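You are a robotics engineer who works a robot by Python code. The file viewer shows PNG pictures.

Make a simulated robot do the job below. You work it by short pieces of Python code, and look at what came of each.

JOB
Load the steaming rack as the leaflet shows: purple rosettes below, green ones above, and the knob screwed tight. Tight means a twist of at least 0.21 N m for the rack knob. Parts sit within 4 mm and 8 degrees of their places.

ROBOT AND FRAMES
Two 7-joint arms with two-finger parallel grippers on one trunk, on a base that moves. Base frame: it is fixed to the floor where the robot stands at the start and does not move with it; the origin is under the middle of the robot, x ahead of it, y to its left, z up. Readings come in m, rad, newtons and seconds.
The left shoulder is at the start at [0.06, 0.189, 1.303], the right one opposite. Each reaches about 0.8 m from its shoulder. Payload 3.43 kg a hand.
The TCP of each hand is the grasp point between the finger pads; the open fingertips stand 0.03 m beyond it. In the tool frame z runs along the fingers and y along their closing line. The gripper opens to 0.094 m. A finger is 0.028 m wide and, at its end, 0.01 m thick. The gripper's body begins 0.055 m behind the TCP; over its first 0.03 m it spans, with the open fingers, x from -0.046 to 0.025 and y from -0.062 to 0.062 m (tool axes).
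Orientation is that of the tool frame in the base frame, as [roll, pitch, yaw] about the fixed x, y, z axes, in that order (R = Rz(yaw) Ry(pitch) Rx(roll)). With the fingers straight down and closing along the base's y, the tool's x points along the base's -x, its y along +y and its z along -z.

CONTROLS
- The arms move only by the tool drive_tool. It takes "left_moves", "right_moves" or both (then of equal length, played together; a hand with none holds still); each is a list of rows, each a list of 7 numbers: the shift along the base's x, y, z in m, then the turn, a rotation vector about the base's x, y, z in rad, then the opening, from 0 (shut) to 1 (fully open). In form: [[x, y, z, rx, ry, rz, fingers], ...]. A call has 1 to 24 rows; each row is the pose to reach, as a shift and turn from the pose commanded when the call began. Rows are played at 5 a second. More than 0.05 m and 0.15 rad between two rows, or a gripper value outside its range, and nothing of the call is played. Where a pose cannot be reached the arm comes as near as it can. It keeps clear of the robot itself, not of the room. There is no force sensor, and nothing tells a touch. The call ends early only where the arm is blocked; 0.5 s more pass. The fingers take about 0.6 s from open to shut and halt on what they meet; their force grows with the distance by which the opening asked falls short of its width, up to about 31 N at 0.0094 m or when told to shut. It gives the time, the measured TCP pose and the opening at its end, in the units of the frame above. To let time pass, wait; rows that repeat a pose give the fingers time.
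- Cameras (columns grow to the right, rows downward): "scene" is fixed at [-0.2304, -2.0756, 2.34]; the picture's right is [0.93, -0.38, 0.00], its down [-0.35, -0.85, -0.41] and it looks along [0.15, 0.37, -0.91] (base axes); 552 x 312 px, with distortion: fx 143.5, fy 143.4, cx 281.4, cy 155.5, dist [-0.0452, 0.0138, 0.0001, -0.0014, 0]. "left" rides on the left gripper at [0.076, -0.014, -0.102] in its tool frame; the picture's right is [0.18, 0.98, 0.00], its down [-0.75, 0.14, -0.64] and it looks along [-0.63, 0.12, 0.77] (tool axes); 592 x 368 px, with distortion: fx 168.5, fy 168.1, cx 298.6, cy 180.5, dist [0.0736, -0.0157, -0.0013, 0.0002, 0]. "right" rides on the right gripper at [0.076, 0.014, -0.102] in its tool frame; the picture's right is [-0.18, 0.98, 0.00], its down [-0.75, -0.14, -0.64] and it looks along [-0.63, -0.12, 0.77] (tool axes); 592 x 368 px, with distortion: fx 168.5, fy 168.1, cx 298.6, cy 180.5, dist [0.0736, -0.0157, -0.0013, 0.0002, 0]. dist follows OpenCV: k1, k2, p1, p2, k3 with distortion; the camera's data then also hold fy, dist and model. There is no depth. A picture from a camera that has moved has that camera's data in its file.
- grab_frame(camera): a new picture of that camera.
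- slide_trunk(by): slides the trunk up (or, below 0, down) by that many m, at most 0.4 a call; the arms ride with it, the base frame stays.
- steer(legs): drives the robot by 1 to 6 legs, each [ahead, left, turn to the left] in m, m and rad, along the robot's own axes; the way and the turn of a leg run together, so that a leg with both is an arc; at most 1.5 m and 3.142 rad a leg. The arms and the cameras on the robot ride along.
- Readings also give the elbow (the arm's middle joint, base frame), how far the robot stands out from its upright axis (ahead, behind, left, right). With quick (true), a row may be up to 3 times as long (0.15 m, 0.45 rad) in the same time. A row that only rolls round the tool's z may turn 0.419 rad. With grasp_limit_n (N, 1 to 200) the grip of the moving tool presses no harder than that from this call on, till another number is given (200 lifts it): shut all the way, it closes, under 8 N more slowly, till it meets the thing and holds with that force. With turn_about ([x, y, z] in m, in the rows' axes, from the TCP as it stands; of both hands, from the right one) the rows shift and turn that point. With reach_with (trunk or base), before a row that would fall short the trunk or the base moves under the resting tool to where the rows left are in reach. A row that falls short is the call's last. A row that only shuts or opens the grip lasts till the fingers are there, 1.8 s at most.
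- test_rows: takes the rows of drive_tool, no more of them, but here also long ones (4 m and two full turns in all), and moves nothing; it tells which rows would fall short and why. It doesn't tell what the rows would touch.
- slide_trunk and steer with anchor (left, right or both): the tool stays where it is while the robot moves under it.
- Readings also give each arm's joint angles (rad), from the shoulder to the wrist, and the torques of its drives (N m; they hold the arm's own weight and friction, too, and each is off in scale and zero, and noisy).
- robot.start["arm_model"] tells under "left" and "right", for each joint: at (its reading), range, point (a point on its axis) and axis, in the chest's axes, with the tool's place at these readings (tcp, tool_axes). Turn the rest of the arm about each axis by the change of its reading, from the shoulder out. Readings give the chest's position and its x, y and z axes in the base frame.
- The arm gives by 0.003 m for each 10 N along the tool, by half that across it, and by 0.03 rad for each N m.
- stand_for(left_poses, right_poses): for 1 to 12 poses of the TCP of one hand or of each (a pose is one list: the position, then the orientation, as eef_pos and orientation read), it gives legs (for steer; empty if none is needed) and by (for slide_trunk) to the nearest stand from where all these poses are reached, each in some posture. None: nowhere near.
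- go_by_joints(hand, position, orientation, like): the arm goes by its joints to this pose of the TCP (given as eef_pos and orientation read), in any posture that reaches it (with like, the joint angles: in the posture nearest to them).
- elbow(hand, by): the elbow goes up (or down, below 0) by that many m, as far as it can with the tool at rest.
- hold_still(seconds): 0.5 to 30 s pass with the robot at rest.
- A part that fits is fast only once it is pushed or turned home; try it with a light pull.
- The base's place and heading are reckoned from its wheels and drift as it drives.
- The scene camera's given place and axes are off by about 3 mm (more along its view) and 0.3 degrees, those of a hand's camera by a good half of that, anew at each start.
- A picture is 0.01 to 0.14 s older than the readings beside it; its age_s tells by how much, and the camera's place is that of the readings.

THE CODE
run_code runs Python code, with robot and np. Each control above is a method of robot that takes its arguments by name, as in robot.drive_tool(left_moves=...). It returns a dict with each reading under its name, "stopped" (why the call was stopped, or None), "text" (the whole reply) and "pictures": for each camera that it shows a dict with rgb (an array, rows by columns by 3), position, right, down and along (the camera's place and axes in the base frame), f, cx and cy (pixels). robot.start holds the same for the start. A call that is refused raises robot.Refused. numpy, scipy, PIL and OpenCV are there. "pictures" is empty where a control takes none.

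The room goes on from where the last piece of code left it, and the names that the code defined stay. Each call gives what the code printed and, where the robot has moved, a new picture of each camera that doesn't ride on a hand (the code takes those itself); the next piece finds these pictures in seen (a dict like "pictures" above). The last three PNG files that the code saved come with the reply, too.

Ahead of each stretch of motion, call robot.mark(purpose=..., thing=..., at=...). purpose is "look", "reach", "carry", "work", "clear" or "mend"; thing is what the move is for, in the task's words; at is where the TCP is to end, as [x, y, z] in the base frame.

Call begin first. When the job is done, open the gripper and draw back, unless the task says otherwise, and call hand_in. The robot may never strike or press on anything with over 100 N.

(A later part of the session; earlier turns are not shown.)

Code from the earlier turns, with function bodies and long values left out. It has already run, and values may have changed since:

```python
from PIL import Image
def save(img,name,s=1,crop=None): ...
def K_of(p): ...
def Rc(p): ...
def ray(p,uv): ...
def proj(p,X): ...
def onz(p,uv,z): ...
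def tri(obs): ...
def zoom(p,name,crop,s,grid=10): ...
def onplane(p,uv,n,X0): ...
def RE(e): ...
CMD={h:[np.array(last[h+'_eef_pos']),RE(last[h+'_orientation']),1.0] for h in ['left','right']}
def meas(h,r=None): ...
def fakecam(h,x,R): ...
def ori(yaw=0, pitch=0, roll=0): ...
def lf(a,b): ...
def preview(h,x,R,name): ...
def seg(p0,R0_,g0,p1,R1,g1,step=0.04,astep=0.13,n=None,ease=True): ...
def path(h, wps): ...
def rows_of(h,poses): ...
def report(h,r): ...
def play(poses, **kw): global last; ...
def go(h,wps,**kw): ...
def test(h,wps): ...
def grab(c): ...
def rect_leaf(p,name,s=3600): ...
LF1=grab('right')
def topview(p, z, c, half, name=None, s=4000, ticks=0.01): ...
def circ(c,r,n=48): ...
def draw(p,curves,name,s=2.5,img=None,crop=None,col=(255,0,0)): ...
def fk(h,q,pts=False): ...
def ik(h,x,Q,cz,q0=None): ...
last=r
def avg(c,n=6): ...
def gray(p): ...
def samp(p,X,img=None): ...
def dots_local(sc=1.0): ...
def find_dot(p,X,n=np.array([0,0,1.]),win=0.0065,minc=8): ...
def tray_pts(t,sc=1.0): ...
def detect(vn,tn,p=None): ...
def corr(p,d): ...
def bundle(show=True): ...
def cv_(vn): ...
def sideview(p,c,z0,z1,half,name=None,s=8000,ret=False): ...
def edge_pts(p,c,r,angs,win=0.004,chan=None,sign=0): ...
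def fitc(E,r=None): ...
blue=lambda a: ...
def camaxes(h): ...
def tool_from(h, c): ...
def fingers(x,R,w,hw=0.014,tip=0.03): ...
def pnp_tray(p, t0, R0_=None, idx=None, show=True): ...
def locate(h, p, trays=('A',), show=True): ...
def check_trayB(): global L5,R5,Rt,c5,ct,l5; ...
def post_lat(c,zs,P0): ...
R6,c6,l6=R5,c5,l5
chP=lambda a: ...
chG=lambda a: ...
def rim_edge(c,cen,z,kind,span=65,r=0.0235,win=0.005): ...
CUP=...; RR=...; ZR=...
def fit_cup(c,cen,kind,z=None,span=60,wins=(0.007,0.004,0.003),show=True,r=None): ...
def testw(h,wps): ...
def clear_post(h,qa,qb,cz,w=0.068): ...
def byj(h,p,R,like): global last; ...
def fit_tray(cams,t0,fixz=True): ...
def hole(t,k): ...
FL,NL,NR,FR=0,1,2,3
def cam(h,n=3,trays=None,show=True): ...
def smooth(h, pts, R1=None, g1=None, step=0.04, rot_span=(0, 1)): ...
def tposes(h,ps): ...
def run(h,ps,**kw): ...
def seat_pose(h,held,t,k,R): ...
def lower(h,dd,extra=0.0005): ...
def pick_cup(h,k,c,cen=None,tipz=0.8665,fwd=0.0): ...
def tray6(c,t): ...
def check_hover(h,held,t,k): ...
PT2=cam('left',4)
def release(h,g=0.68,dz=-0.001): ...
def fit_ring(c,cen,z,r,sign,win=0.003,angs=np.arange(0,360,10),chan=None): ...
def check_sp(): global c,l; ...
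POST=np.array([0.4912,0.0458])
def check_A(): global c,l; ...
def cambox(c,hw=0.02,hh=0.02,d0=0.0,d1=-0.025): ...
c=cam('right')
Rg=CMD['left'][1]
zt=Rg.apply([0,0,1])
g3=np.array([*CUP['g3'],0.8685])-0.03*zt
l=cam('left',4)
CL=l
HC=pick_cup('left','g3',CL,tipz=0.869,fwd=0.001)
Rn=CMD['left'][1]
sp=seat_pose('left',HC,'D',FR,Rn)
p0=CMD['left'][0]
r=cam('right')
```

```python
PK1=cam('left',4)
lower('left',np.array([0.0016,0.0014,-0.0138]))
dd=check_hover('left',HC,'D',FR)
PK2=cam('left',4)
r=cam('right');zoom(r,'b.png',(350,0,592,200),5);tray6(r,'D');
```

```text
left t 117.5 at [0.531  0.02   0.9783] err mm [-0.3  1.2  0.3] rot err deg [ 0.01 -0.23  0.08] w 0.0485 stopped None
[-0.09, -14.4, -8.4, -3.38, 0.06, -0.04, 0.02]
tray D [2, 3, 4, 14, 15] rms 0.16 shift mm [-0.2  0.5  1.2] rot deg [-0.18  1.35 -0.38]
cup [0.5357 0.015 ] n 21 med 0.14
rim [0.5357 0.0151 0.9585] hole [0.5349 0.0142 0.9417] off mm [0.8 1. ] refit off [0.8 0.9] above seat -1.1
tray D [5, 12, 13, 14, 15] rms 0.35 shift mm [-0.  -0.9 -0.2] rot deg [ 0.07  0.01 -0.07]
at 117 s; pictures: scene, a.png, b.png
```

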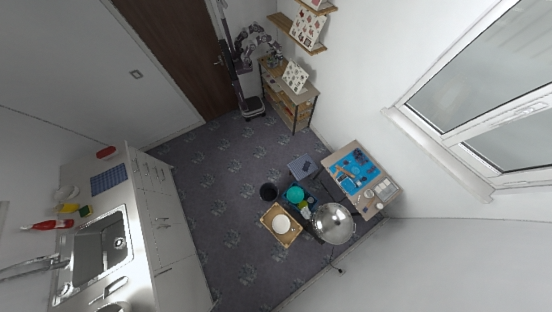

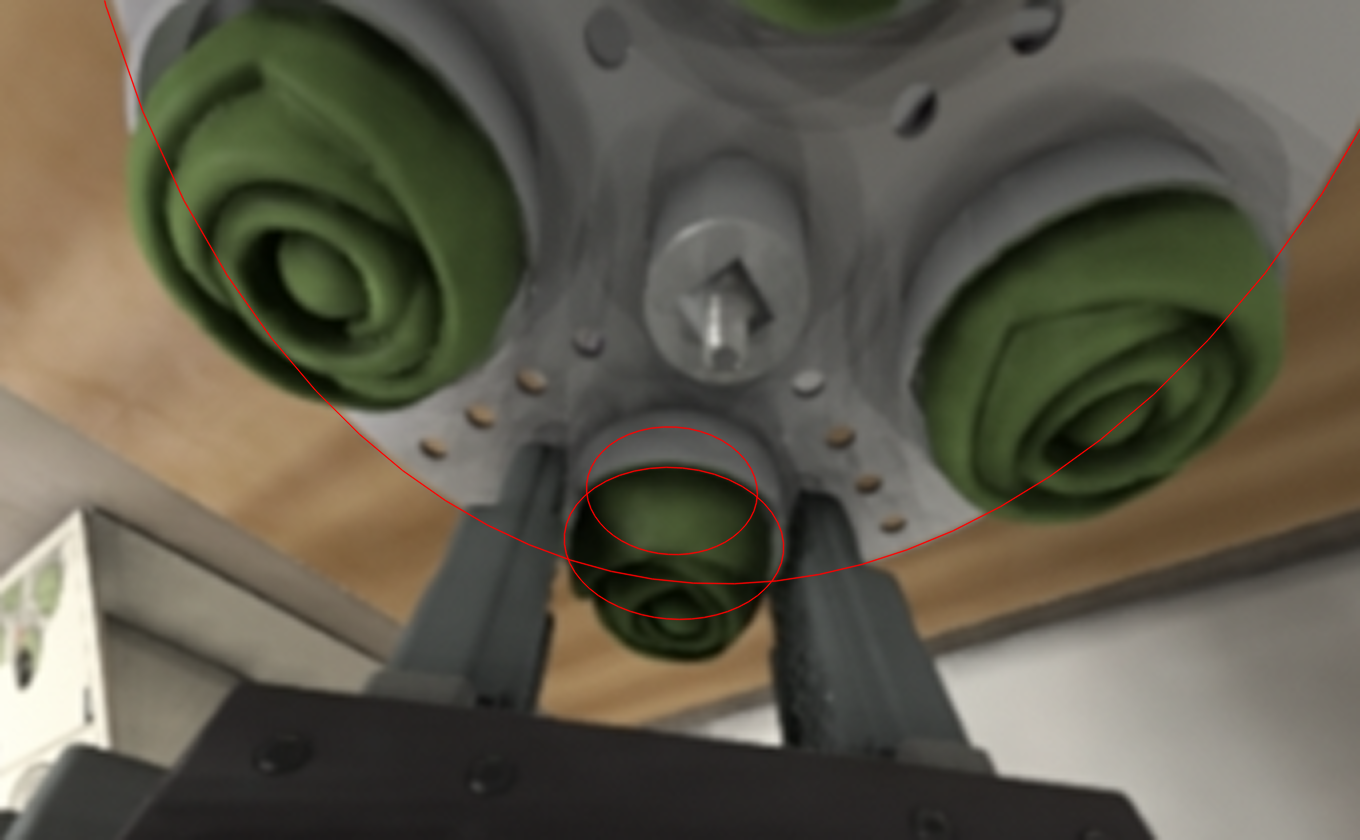

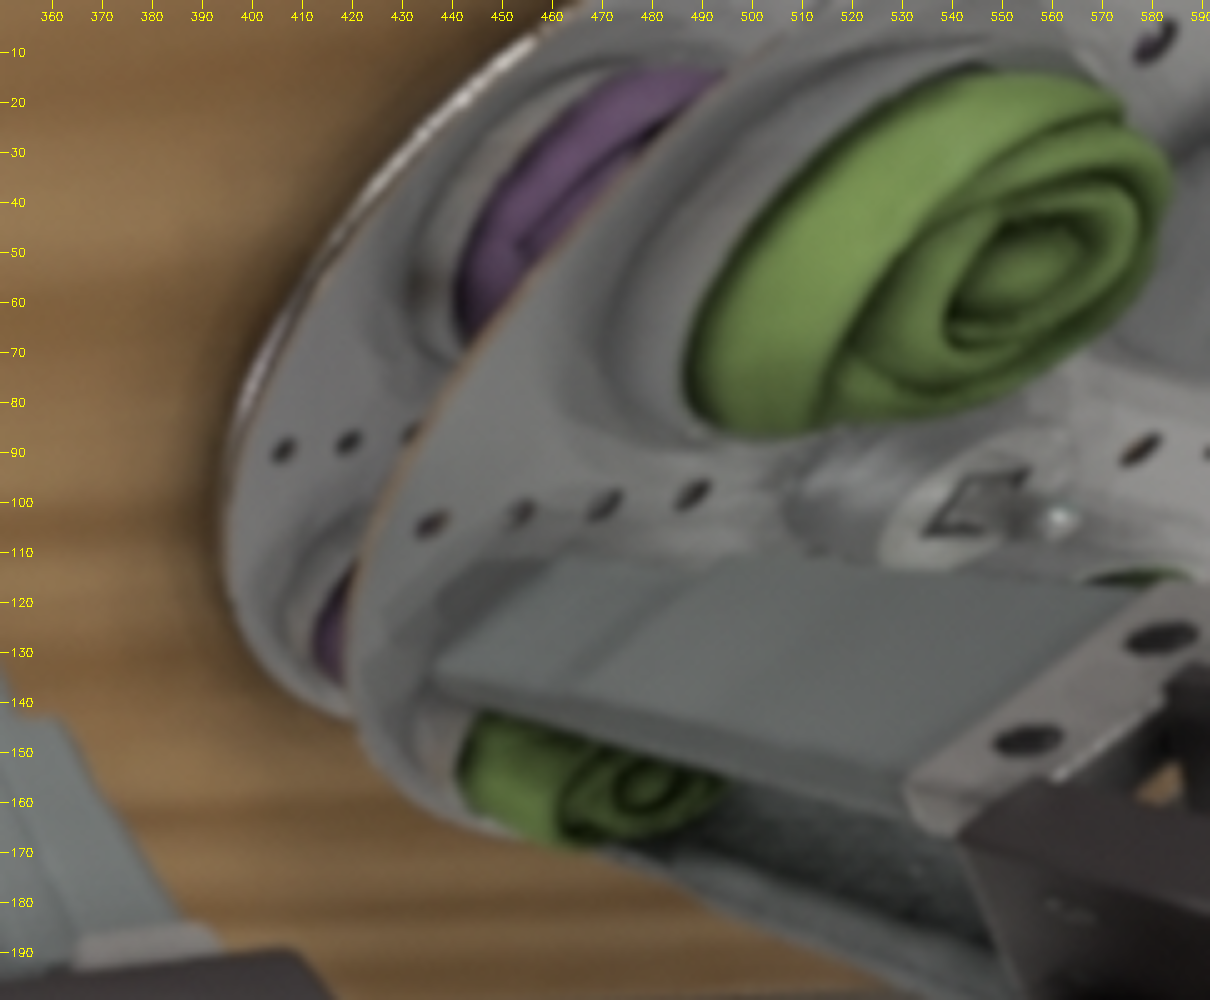

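```python
KN=np.array([0.386,0.229])
a=sideview(PT2,KN,0.84,0.895,0.03,s=10000);b=sideview(c6,KN,0.84,0.895,0.03,s=10000)
d=topview(cv_('L1'),0.872,KN,0.0275,None,s=10000,ticks=0.005)
Image.fromarray(np.hstack([a,b[:a.shape[0]],d[:a.shape[0]]])).save('a.png')
a=sideview(PK2,POST,0.94,0.985,0.025,s=12000);b=sideview(r,POST,0.94,0.985,0.025,s=12000)
Image.fromarray(np.hstack([a,b])).save('b.png')
zoom(LF1,'c.png',(295,20,400,110),12)
```

```text
azimuth 116.58236892287924
azimuth 81.37955228027958
azimuth -22.509872275703746
azimuth 81.40285744347729
at 117 s; pictures: a.png, b.png, c.png
```

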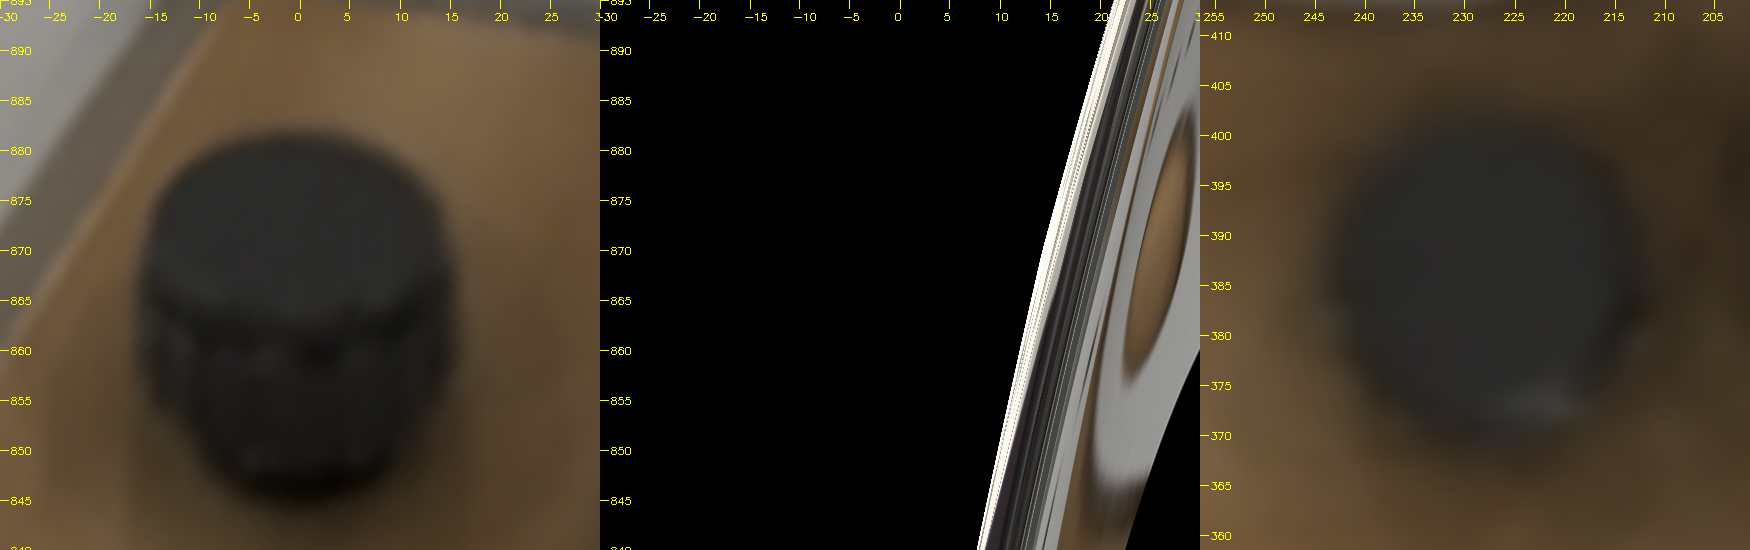

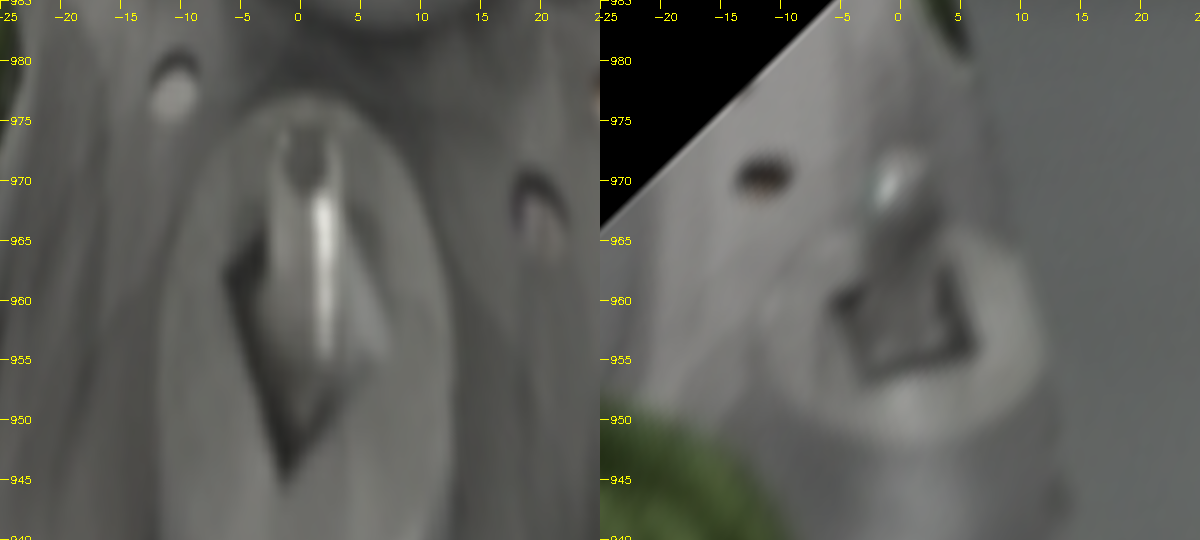

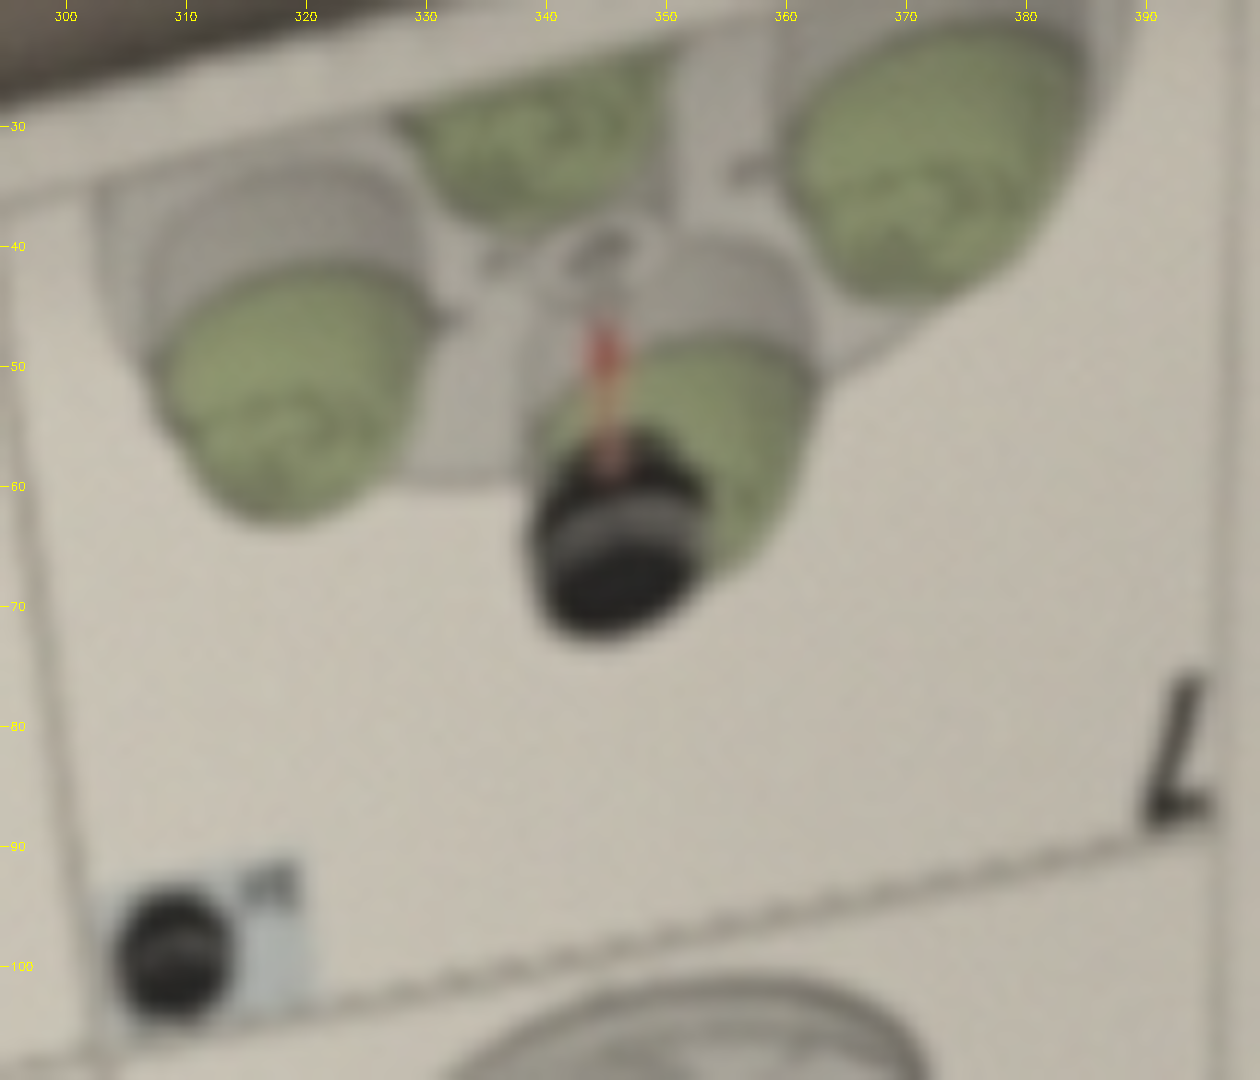

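```python
release('left',g=0.66,dz=0.0)
KN=np.array([0.386,0.2285])
robot.mark(purpose='reach',thing='rack knob',at=[*KN,0.893])
p0=CMD['left'][0]
ps=smooth('left',[p0+[-0.008,0.005,0.07],[0.42,0.18,1.045],[*KN,1.0],[*KN,0.945]],None,0.52,step=0.036)
n=len(ps);print(n)
out=[]
for i,(p,R,g) in enumerate(ps):
    t=(i+1)/n
    a=np.clip((t-0.2)/0.35,0,1);b=np.clip((t-0.2)/0.75,0,1)
    out.append((p,ori(-36+b*(36+38),15*(1-a)),0.66+(0.52-0.66)*b))
print(max(np.linalg.norm((out[i+1][1]*out[i][1].inv()).as_rotvec()) for i in range(n-1)))
print(tposes('left',out))
```

```text
left t 118.0 at [0.5299 0.0205 0.9778] err mm [-1.4  1.7 -0.2] rot err deg [ 0.08 -0.14  0.08] w 0.0627 stopped None
13
0.14440589131551249
True
at 118 s; pictures: scene
```

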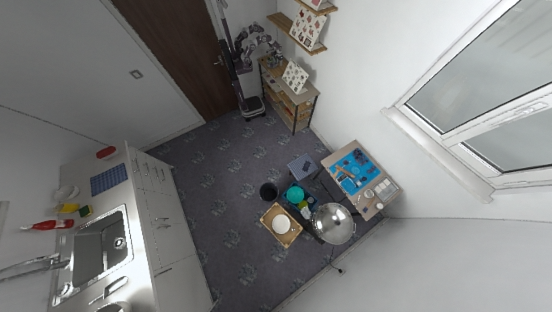

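```python
play({'left':out});print(last['left_joint angles'],last['left_joint torques'])
l=cam('left',4);CL=l;x,R=tool_from('left',l);print((x-CMD['left'][0])*1000)
red=lambda a:a[...,0]
E=edge_pts(l,(*KN,0.870),0.016,np.arange(0,360,10),0.004,red,1);print(fitc(E))
draw(l,[circ((*KN,0.870),0.016),circ((*KN,0.873),0.0135),circ((*KN,0.858),0.016)],'a.png',12,crop=(260,90,340,170))
r=cam('right',4);save(r['rgb'],'b.png',2.5);tray6(r,'D');RREF=r
```

```text
left t 121.8 at [0.3856 0.2301 0.9459] err mm [-0.4  1.6  0.9] rot err deg [-0.12 -0.09  0.25] w 0.0483 stopped None
[0.127, 0.606, 0.337, 2.005, 0.005, 0.188, 0.534] [-0.34, -11.16, -7.45, -2.5, 0.11, 0.13, 0.01]
[-0.48891756  1.33691455 -1.12115639]
(array([0.38664253, 0.22937051, 0.01644621]), np.float64(0.40332736246774703), 36)
tray D [5, 12, 13, 14, 15] rms 0.19 shift mm [-0.5 -0.9 -0.2] rot deg [-0.28 -0.04  0.11]
at 122 s; pictures: scene, a.png, b.png
```

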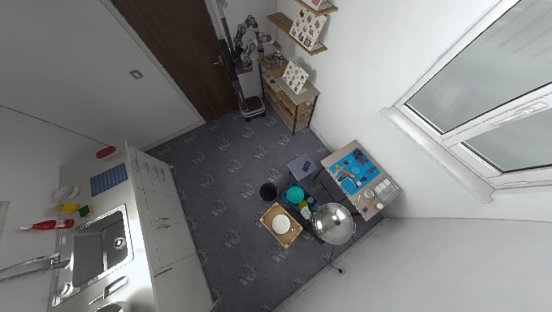

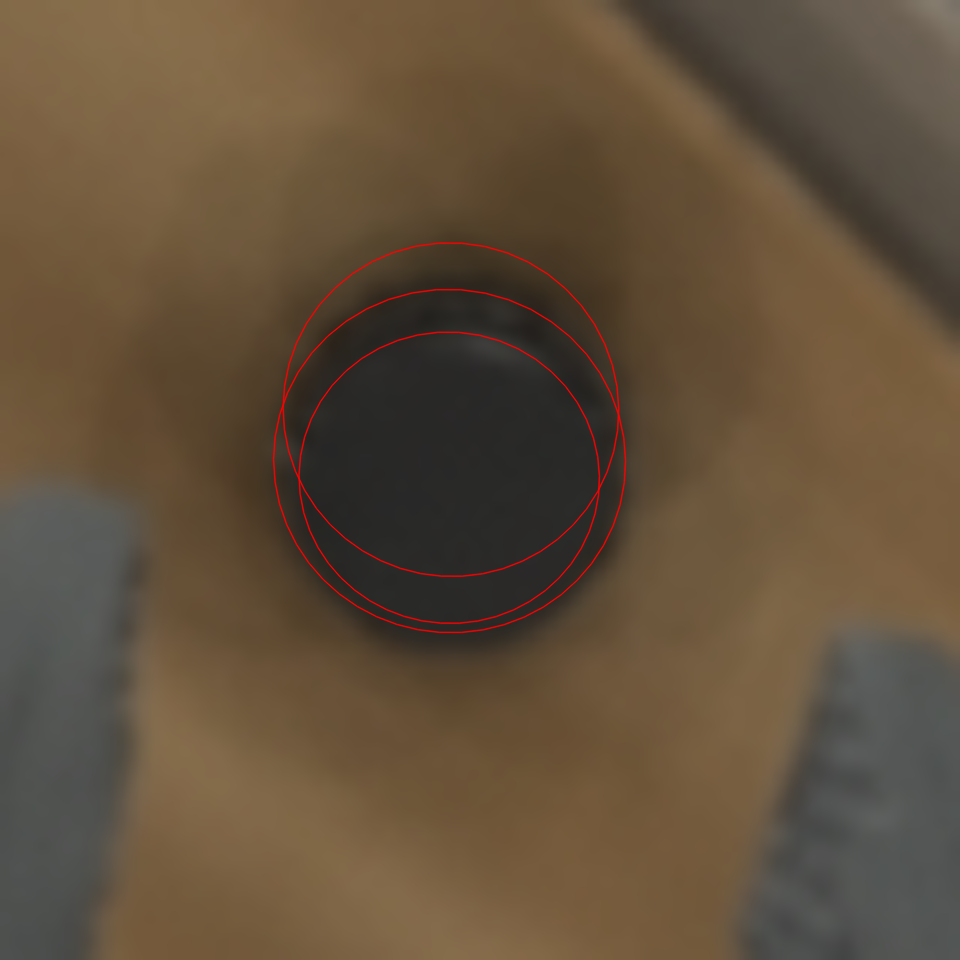

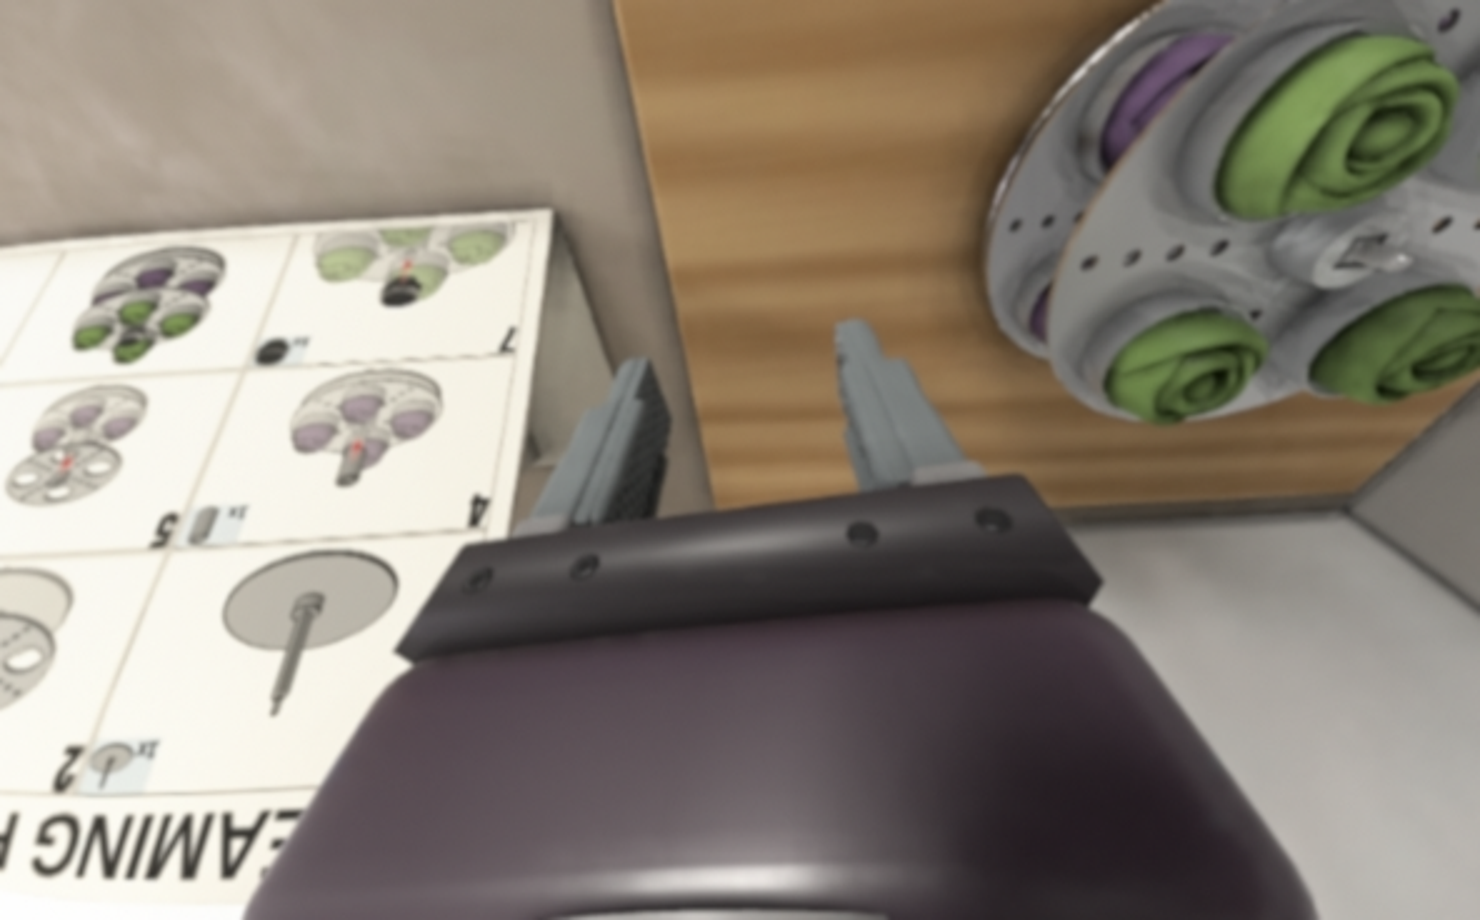

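```python
p1=np.array([0.3870,0.2277,0.8925])
ps=smooth('left',[p1+[0,0,0.025],p1],None,0.46,step=0.025)
run('left',ps+[(ps[-1][0],ps[-1][1],0.0)],grasp_limit_n=10)
l=cam('left',6);KG=l;x,R=tool_from('left',l);print(x,(x-CMD['left'][0])*1000,last['left_joint torques'])
l2=dict(l);l2['rgb']=np.clip((l['f32']/255)**0.6*255*1.2,0,255).astype(np.uint8)
KN=np.array([0.3865,0.2283])
draw(l2,[circ((*KN,0.873),0.0145),circ((*KN,0.860),0.016)],'a.png',12,crop=(260,115,340,195))
zoom(l2,'b.png',(260,115,340,195),12)
print(R.inv().apply(np.array([*KN,0.873])-x)*1000)
```

```text
left t 124.2 at [0.387  0.2294 0.8925] err mm [0.  1.7 0. ] rot err deg [0.28 0.07 0.25] w 0.0312 stopped None
[0.38592574 0.22679686 0.8920052 ] [-1.07425513 -0.90314184 -0.49480171] [-0.62, -12.09, -7.44, -1.86, 0.21, 0.16, -0.01]
[-1.37002739  0.74425047 19.00936302]
at 124 s; pictures: scene, a.png, b.png
```

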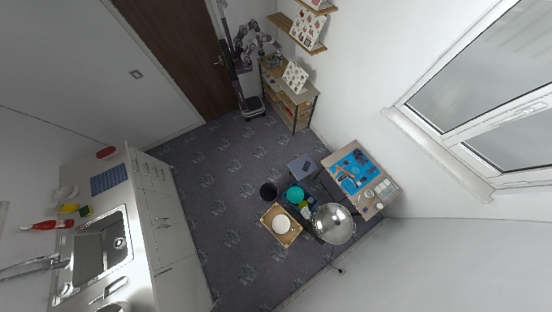

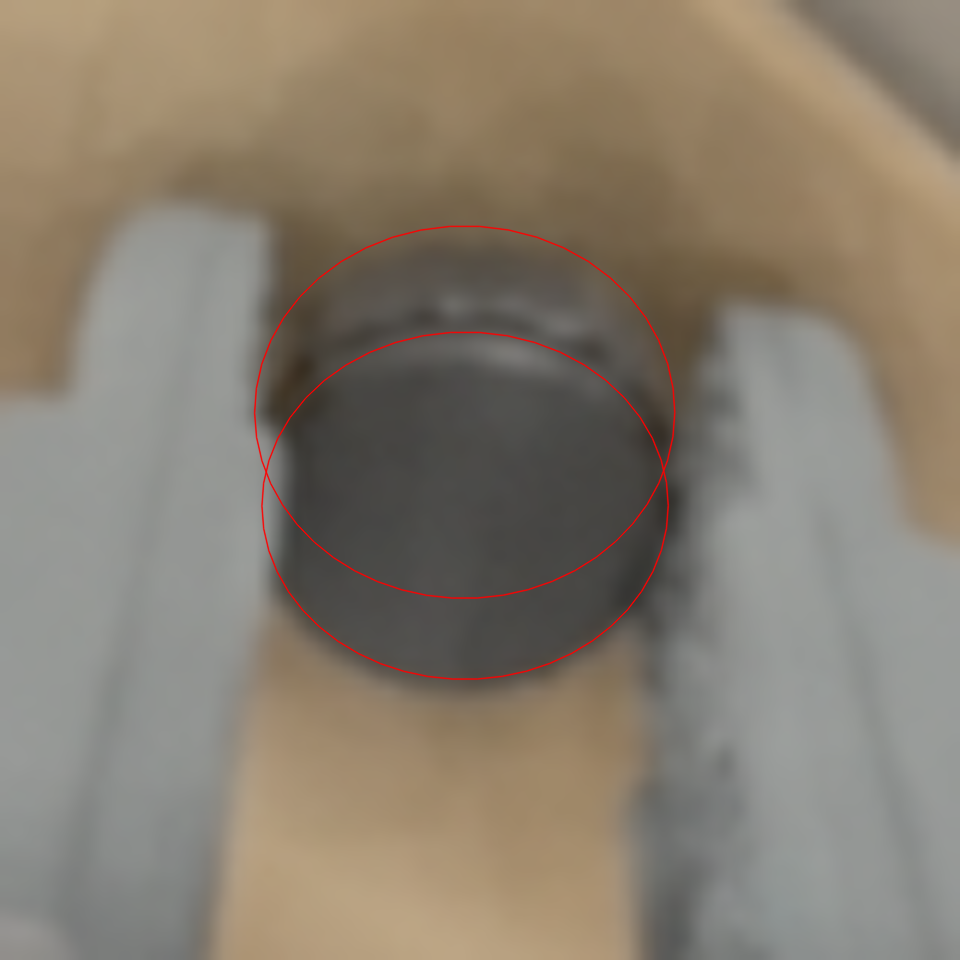

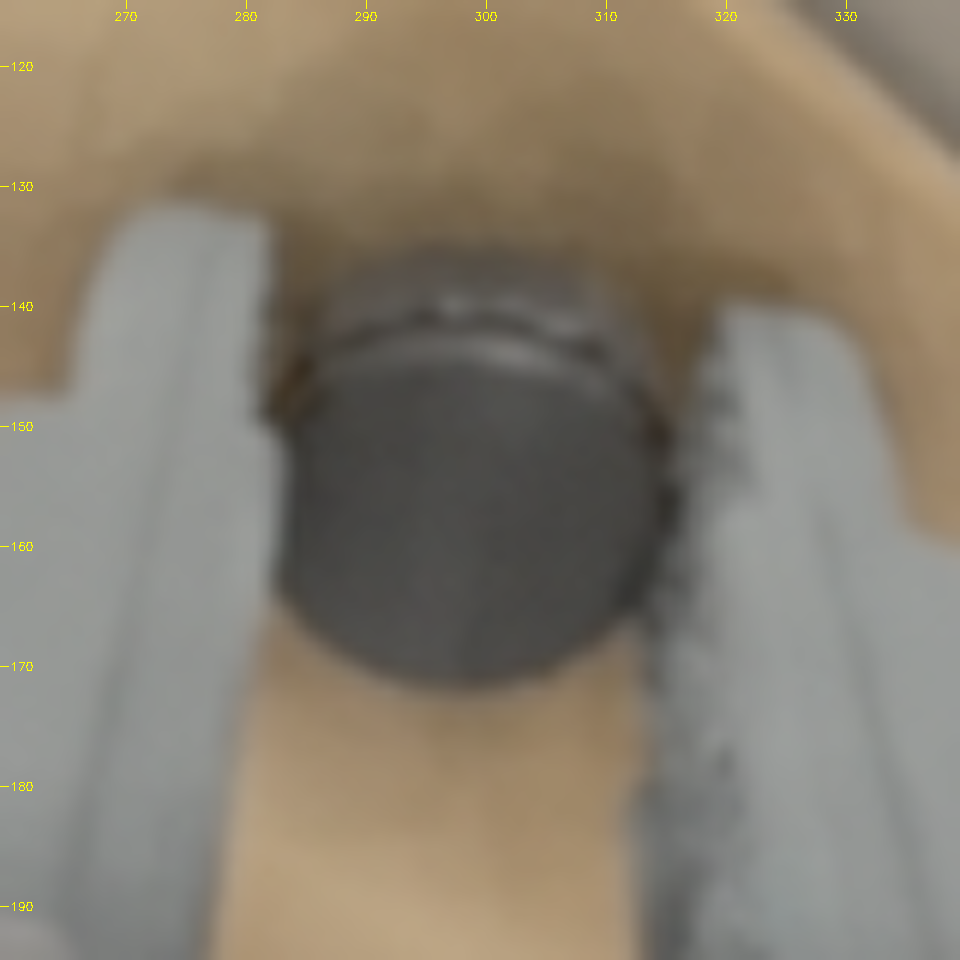

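```python
HK=np.array([-0.0019,0.0006,0.0187])
Y0=144.0;Rn=ori(Y0,0)
hv=np.array([0.4910,0.0455,0.9975])-Rn.apply(HK)+[0.0005,-0.0003,0]
robot.mark(purpose='carry',thing='rack knob',at=(hv-[0,0,0.012]).tolist())
p0=CMD['left'][0]
run('left',smooth('left',[p0+[0,0,0.11],[0.43,0.15,1.045],hv+[0,0,0.028],hv],Rn,rot_span=(0.03,0.9)))
print(last['left_joint angles'],last['left_joint torques'])
def gam(c):
    d=dict(c);d['rgb']=np.clip((c['f32']/255)**0.7*255*1.1,0,255).astype(np.uint8);return d
def check_knob():
    global l,r
    l=cam('left',4);x,R=tool_from('left',l);top=x+R.apply(HK);bot=top+R.apply([0,0,0.0205])
    ct,Rt=tray6(l,'D');print('top',np.round(top,4),'off to tray',np.round((bot-ct)*1000,1))
    draw(gam(l),[circ(top,0.0145),circ(ct+[0,0,0.0175],0.012),ct+Rt.apply(circ((0,0,0),0.084))],'a.png',6,crop=(190,50,410,210))
    r=cam('right',4);c2,R2_=tray6(r,'D')
    sideview(gam(r),c2,0.945,1.01,0.035,'b.png',s=12000)
check_knob()
```

```text
left t 128.4 at [0.4935 0.0458 1.018 ] err mm [0.1 1.2 1.8] rot err deg [0.21 0.13 0.08] w 0.0312 stopped None
[-0.323, 0.749, 0.127, 1.557, -0.005, 0.712, 2.84] [-0.02, -15.23, -9.17, -4.14, 0.14, -0.05, -0.05]
tray D [2, 7, 13, 15] rms 0.24 shift mm [0.2 1.2 1.4] rot deg [-0.51  0.13  0.41]
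top [0.4923 0.0463 0.9973] off to tray [ 0.7 -0.5 34. ]
tray D [12, 13, 14, 15] rms 0.28 shift mm [ 0.2 -0.3  0.2] rot deg [0.37 0.06 0.29]
azimuth 81.36750935829579
at 128 s; pictures: scene, a.png, b.png
```

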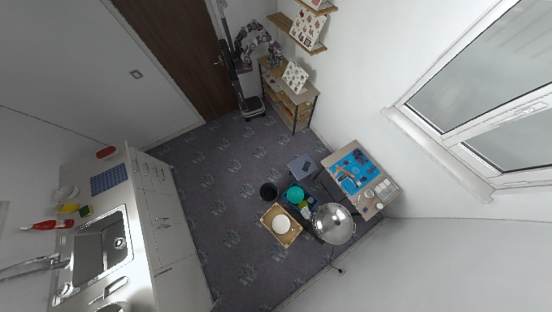

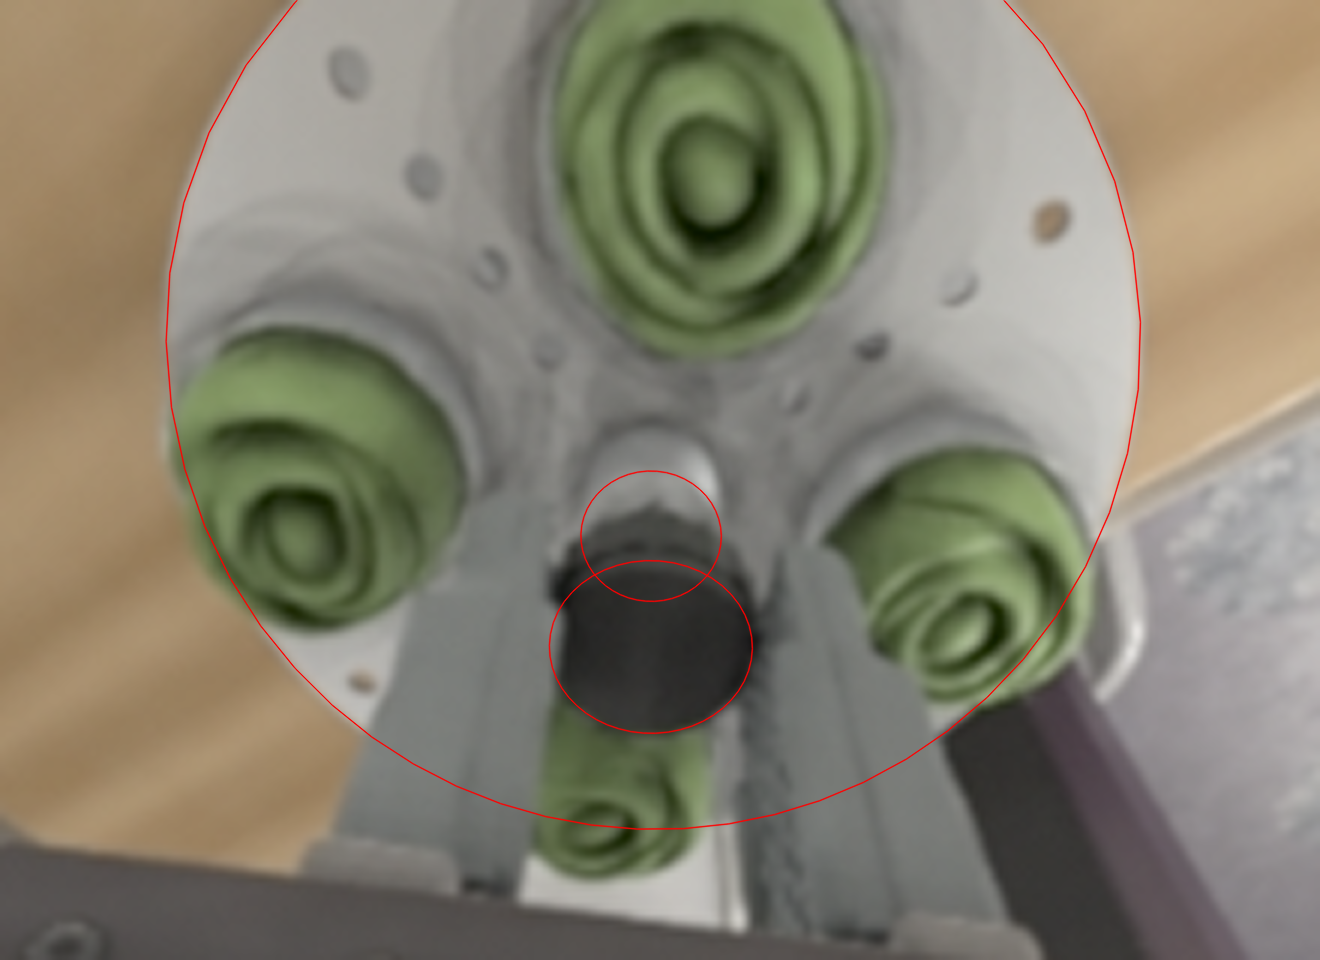

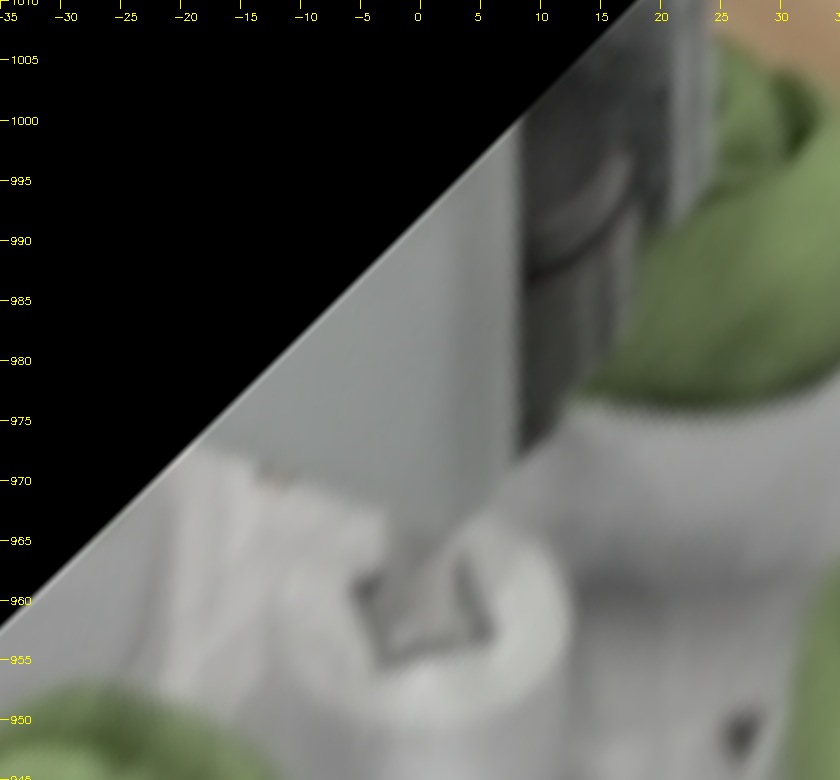

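```python
l=cam('left',8);r=cam('right',8)
a=sideview(gam(l),(0.4915,0.0468),0.915,1.025,0.03,None,s=10000)
b=sideview(gam(r),(0.4915,0.0453),0.915,1.025,0.03,None,s=10000)
Image.fromarray(np.hstack([a,b])).save('a.png')
for z in [0.9414,0.9428]:
    E=edge_pts(l,(0.4915,0.0468,z),0.0845,np.r_[np.arange(-30,35,4),np.arange(-100,-50,4)],0.003,blue,-1);print(z,fitc(E),fitc(E,0.0847))
zoom(gam(r),'b.png',(500,60,592,150),11)
```

```text
azimuth 153.95068037004185
azimuth 81.35700209393595
0.9414 (array([0.49117223, 0.04692443, 0.08458975]), np.float64(0.04202348465232042), 30) (array([0.49105417, 0.04699717, 0.08457745]), np.float64(0.049756564070954634), 30)
0.9428 (array([0.4917247 , 0.04664955, 0.08393603]), np.float64(0.04512266466102921), 30) (array([0.49093704, 0.04716514, 0.08392882]), np.float64(0.1491759819499741), 30)
at 128 s; pictures: a.png, b.png
```

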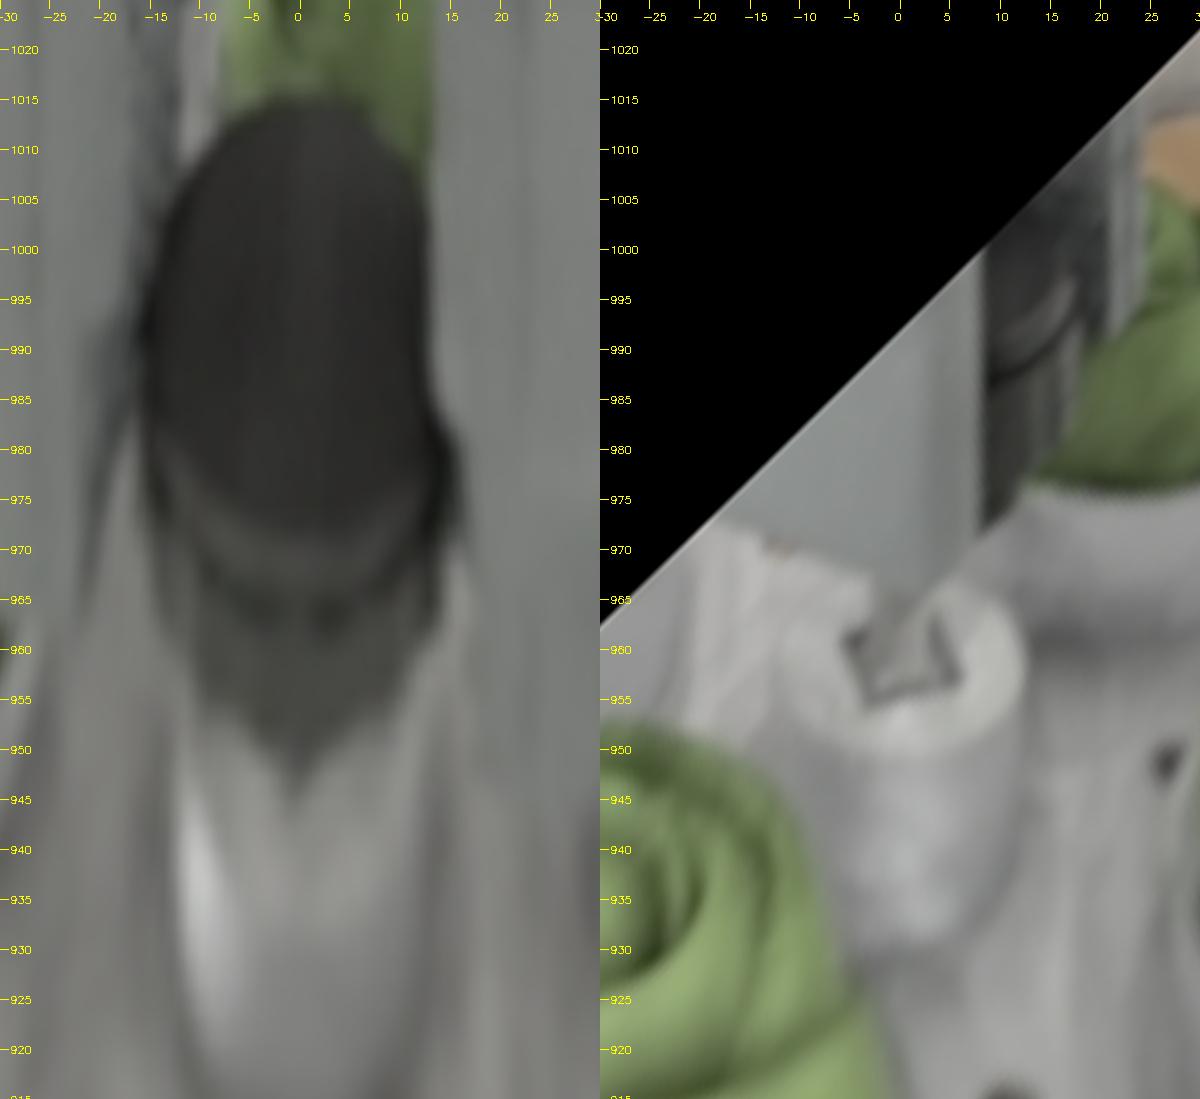

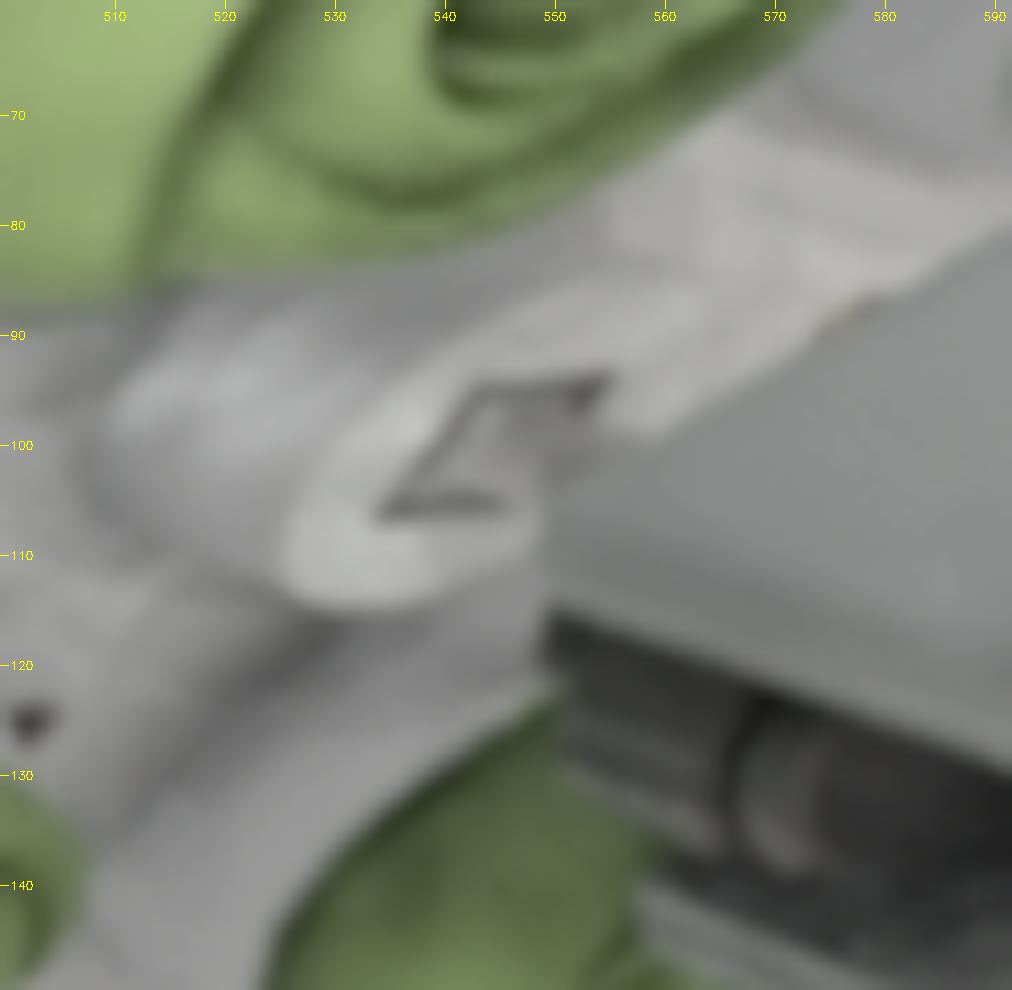

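```python
def jac(h,q):
    x0,R0_=fk(h,q);J=np.zeros((6,7))
    for i in range(7):
        d=np.array(q,float);d[i]+=1e-5;x,R=fk(h,d);J[:3,i]=(x-x0)/1e-5;J[3:,i]=(R*R0_.inv()).as_rotvec()/1e-5
    return J
TAU0=np.array(last['left_joint torques'])
def wrench(tau0=None):
    tau=np.array(last['left_joint torques'])-(TAU0 if tau0 is None else tau0)
    J=jac('left',last['left_joint angles']);W=1/np.array([.4,.6,.3,.2,.06,.06,.03])
    A=np.vstack([J.T*W[:,None],np.diag([0,0,0,1/.05,1/.05,0])]);w=np.linalg.lstsq(A,np.r_[tau*W,np.zeros(6)],rcond=None)[0]
    print('torques',last['left_joint torques'],'hand exerts F',np.round(w[:3],1),'Mz',round(w[5],3));return w
p0=CMD['left'][0]
go('left',[dict(p=p0+[-0.0012,0.0005,-0.004],n=1),dict(p=p0+[-0.0012,0.0005,-0.010],n=3)])
wrench();check_knob()
```

```text
left t 129.5 at [0.4938 0.0456 1.0079] err mm [1.6 0.5 1.7] rot err deg [ 0.23  0.26 -0.04] w 0.0312 stopped None
torques [-0.05, -15.8, -9.84, -4.76, 0.02, -0.51, -0.02] hand exerts F [ 2.3  0.  -0.4] Mz 0.022
tray D [7, 13, 14, 15] rms 0.44 shift mm [-0.7 -0.7 -0. ] rot deg [-0.32 -0.05  0.21]
top [0.4906 0.0445 0.9863] off to tray [ 0.  -0.3 24.4]
tray D [12, 13, 14, 15] rms 0.27 shift mm [ 0.4 -0.4  0.2] rot deg [0.21 0.03 0.38]
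azimuth 81.38076906901951
at 130 s; pictures: scene, a.png, b.png
```

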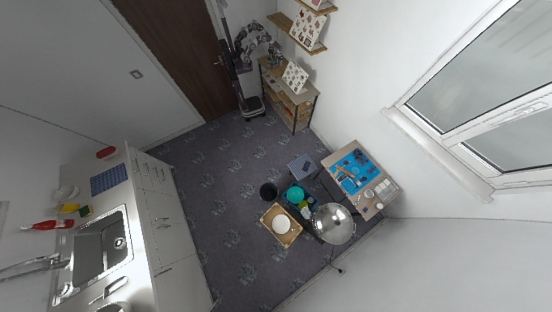

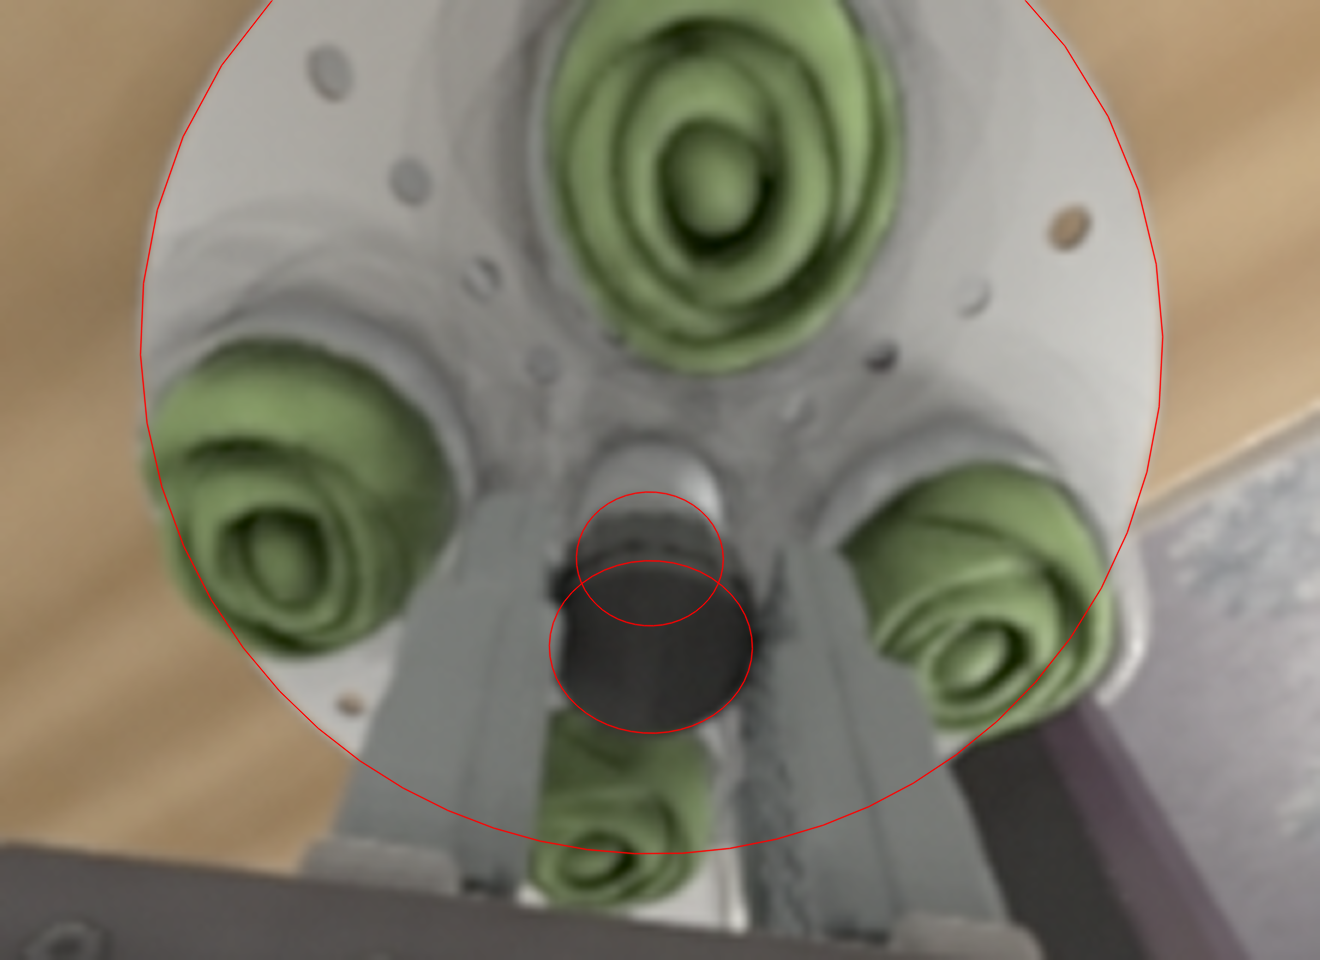

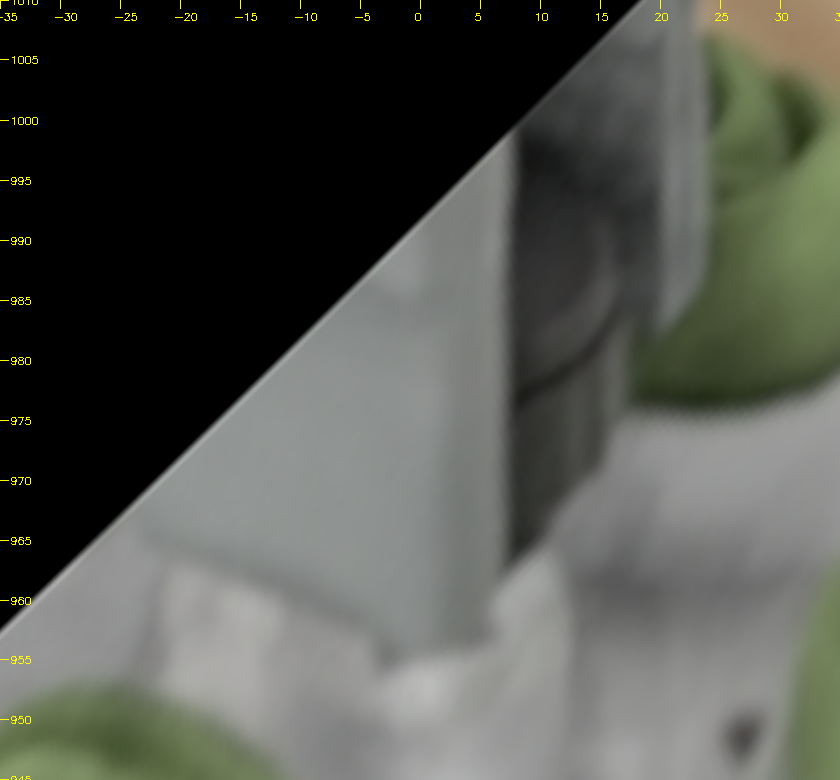

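```python
p0=CMD['left'][0]
go('left',[dict(p=p0+[-0.0005,0,-0.003],n=2)])
wrench();check_knob()
```

```text
left t 130.6 at [0.491  0.0458 1.0038] err mm [-0.7  0.7  0.6] rot err deg [ 0.28  0.22 -0.04] w 0.0312 stopped None
torques [-0.22, -14.66, -9.25, -4.53, 0.13, 0.01, -0.01] hand exerts F [-0.   0.1  0.6] Mz 0.034
tray D [7, 13, 14, 15] rms 0.47 shift mm [ 0.8 -1.   0.5] rot deg [-0.24 -0.04  0.1 ]
top [0.4915 0.0446 0.9843] off to tray [-0.7  0.1 21.9]
tray D [12, 13, 14, 15] rms 0.26 shift mm [ 0.2 -0.3  0.3] rot deg [0.45 0.07 0.31]
azimuth 81.36456883950738
at 131 s; pictures: scene, a.png, b.png
```

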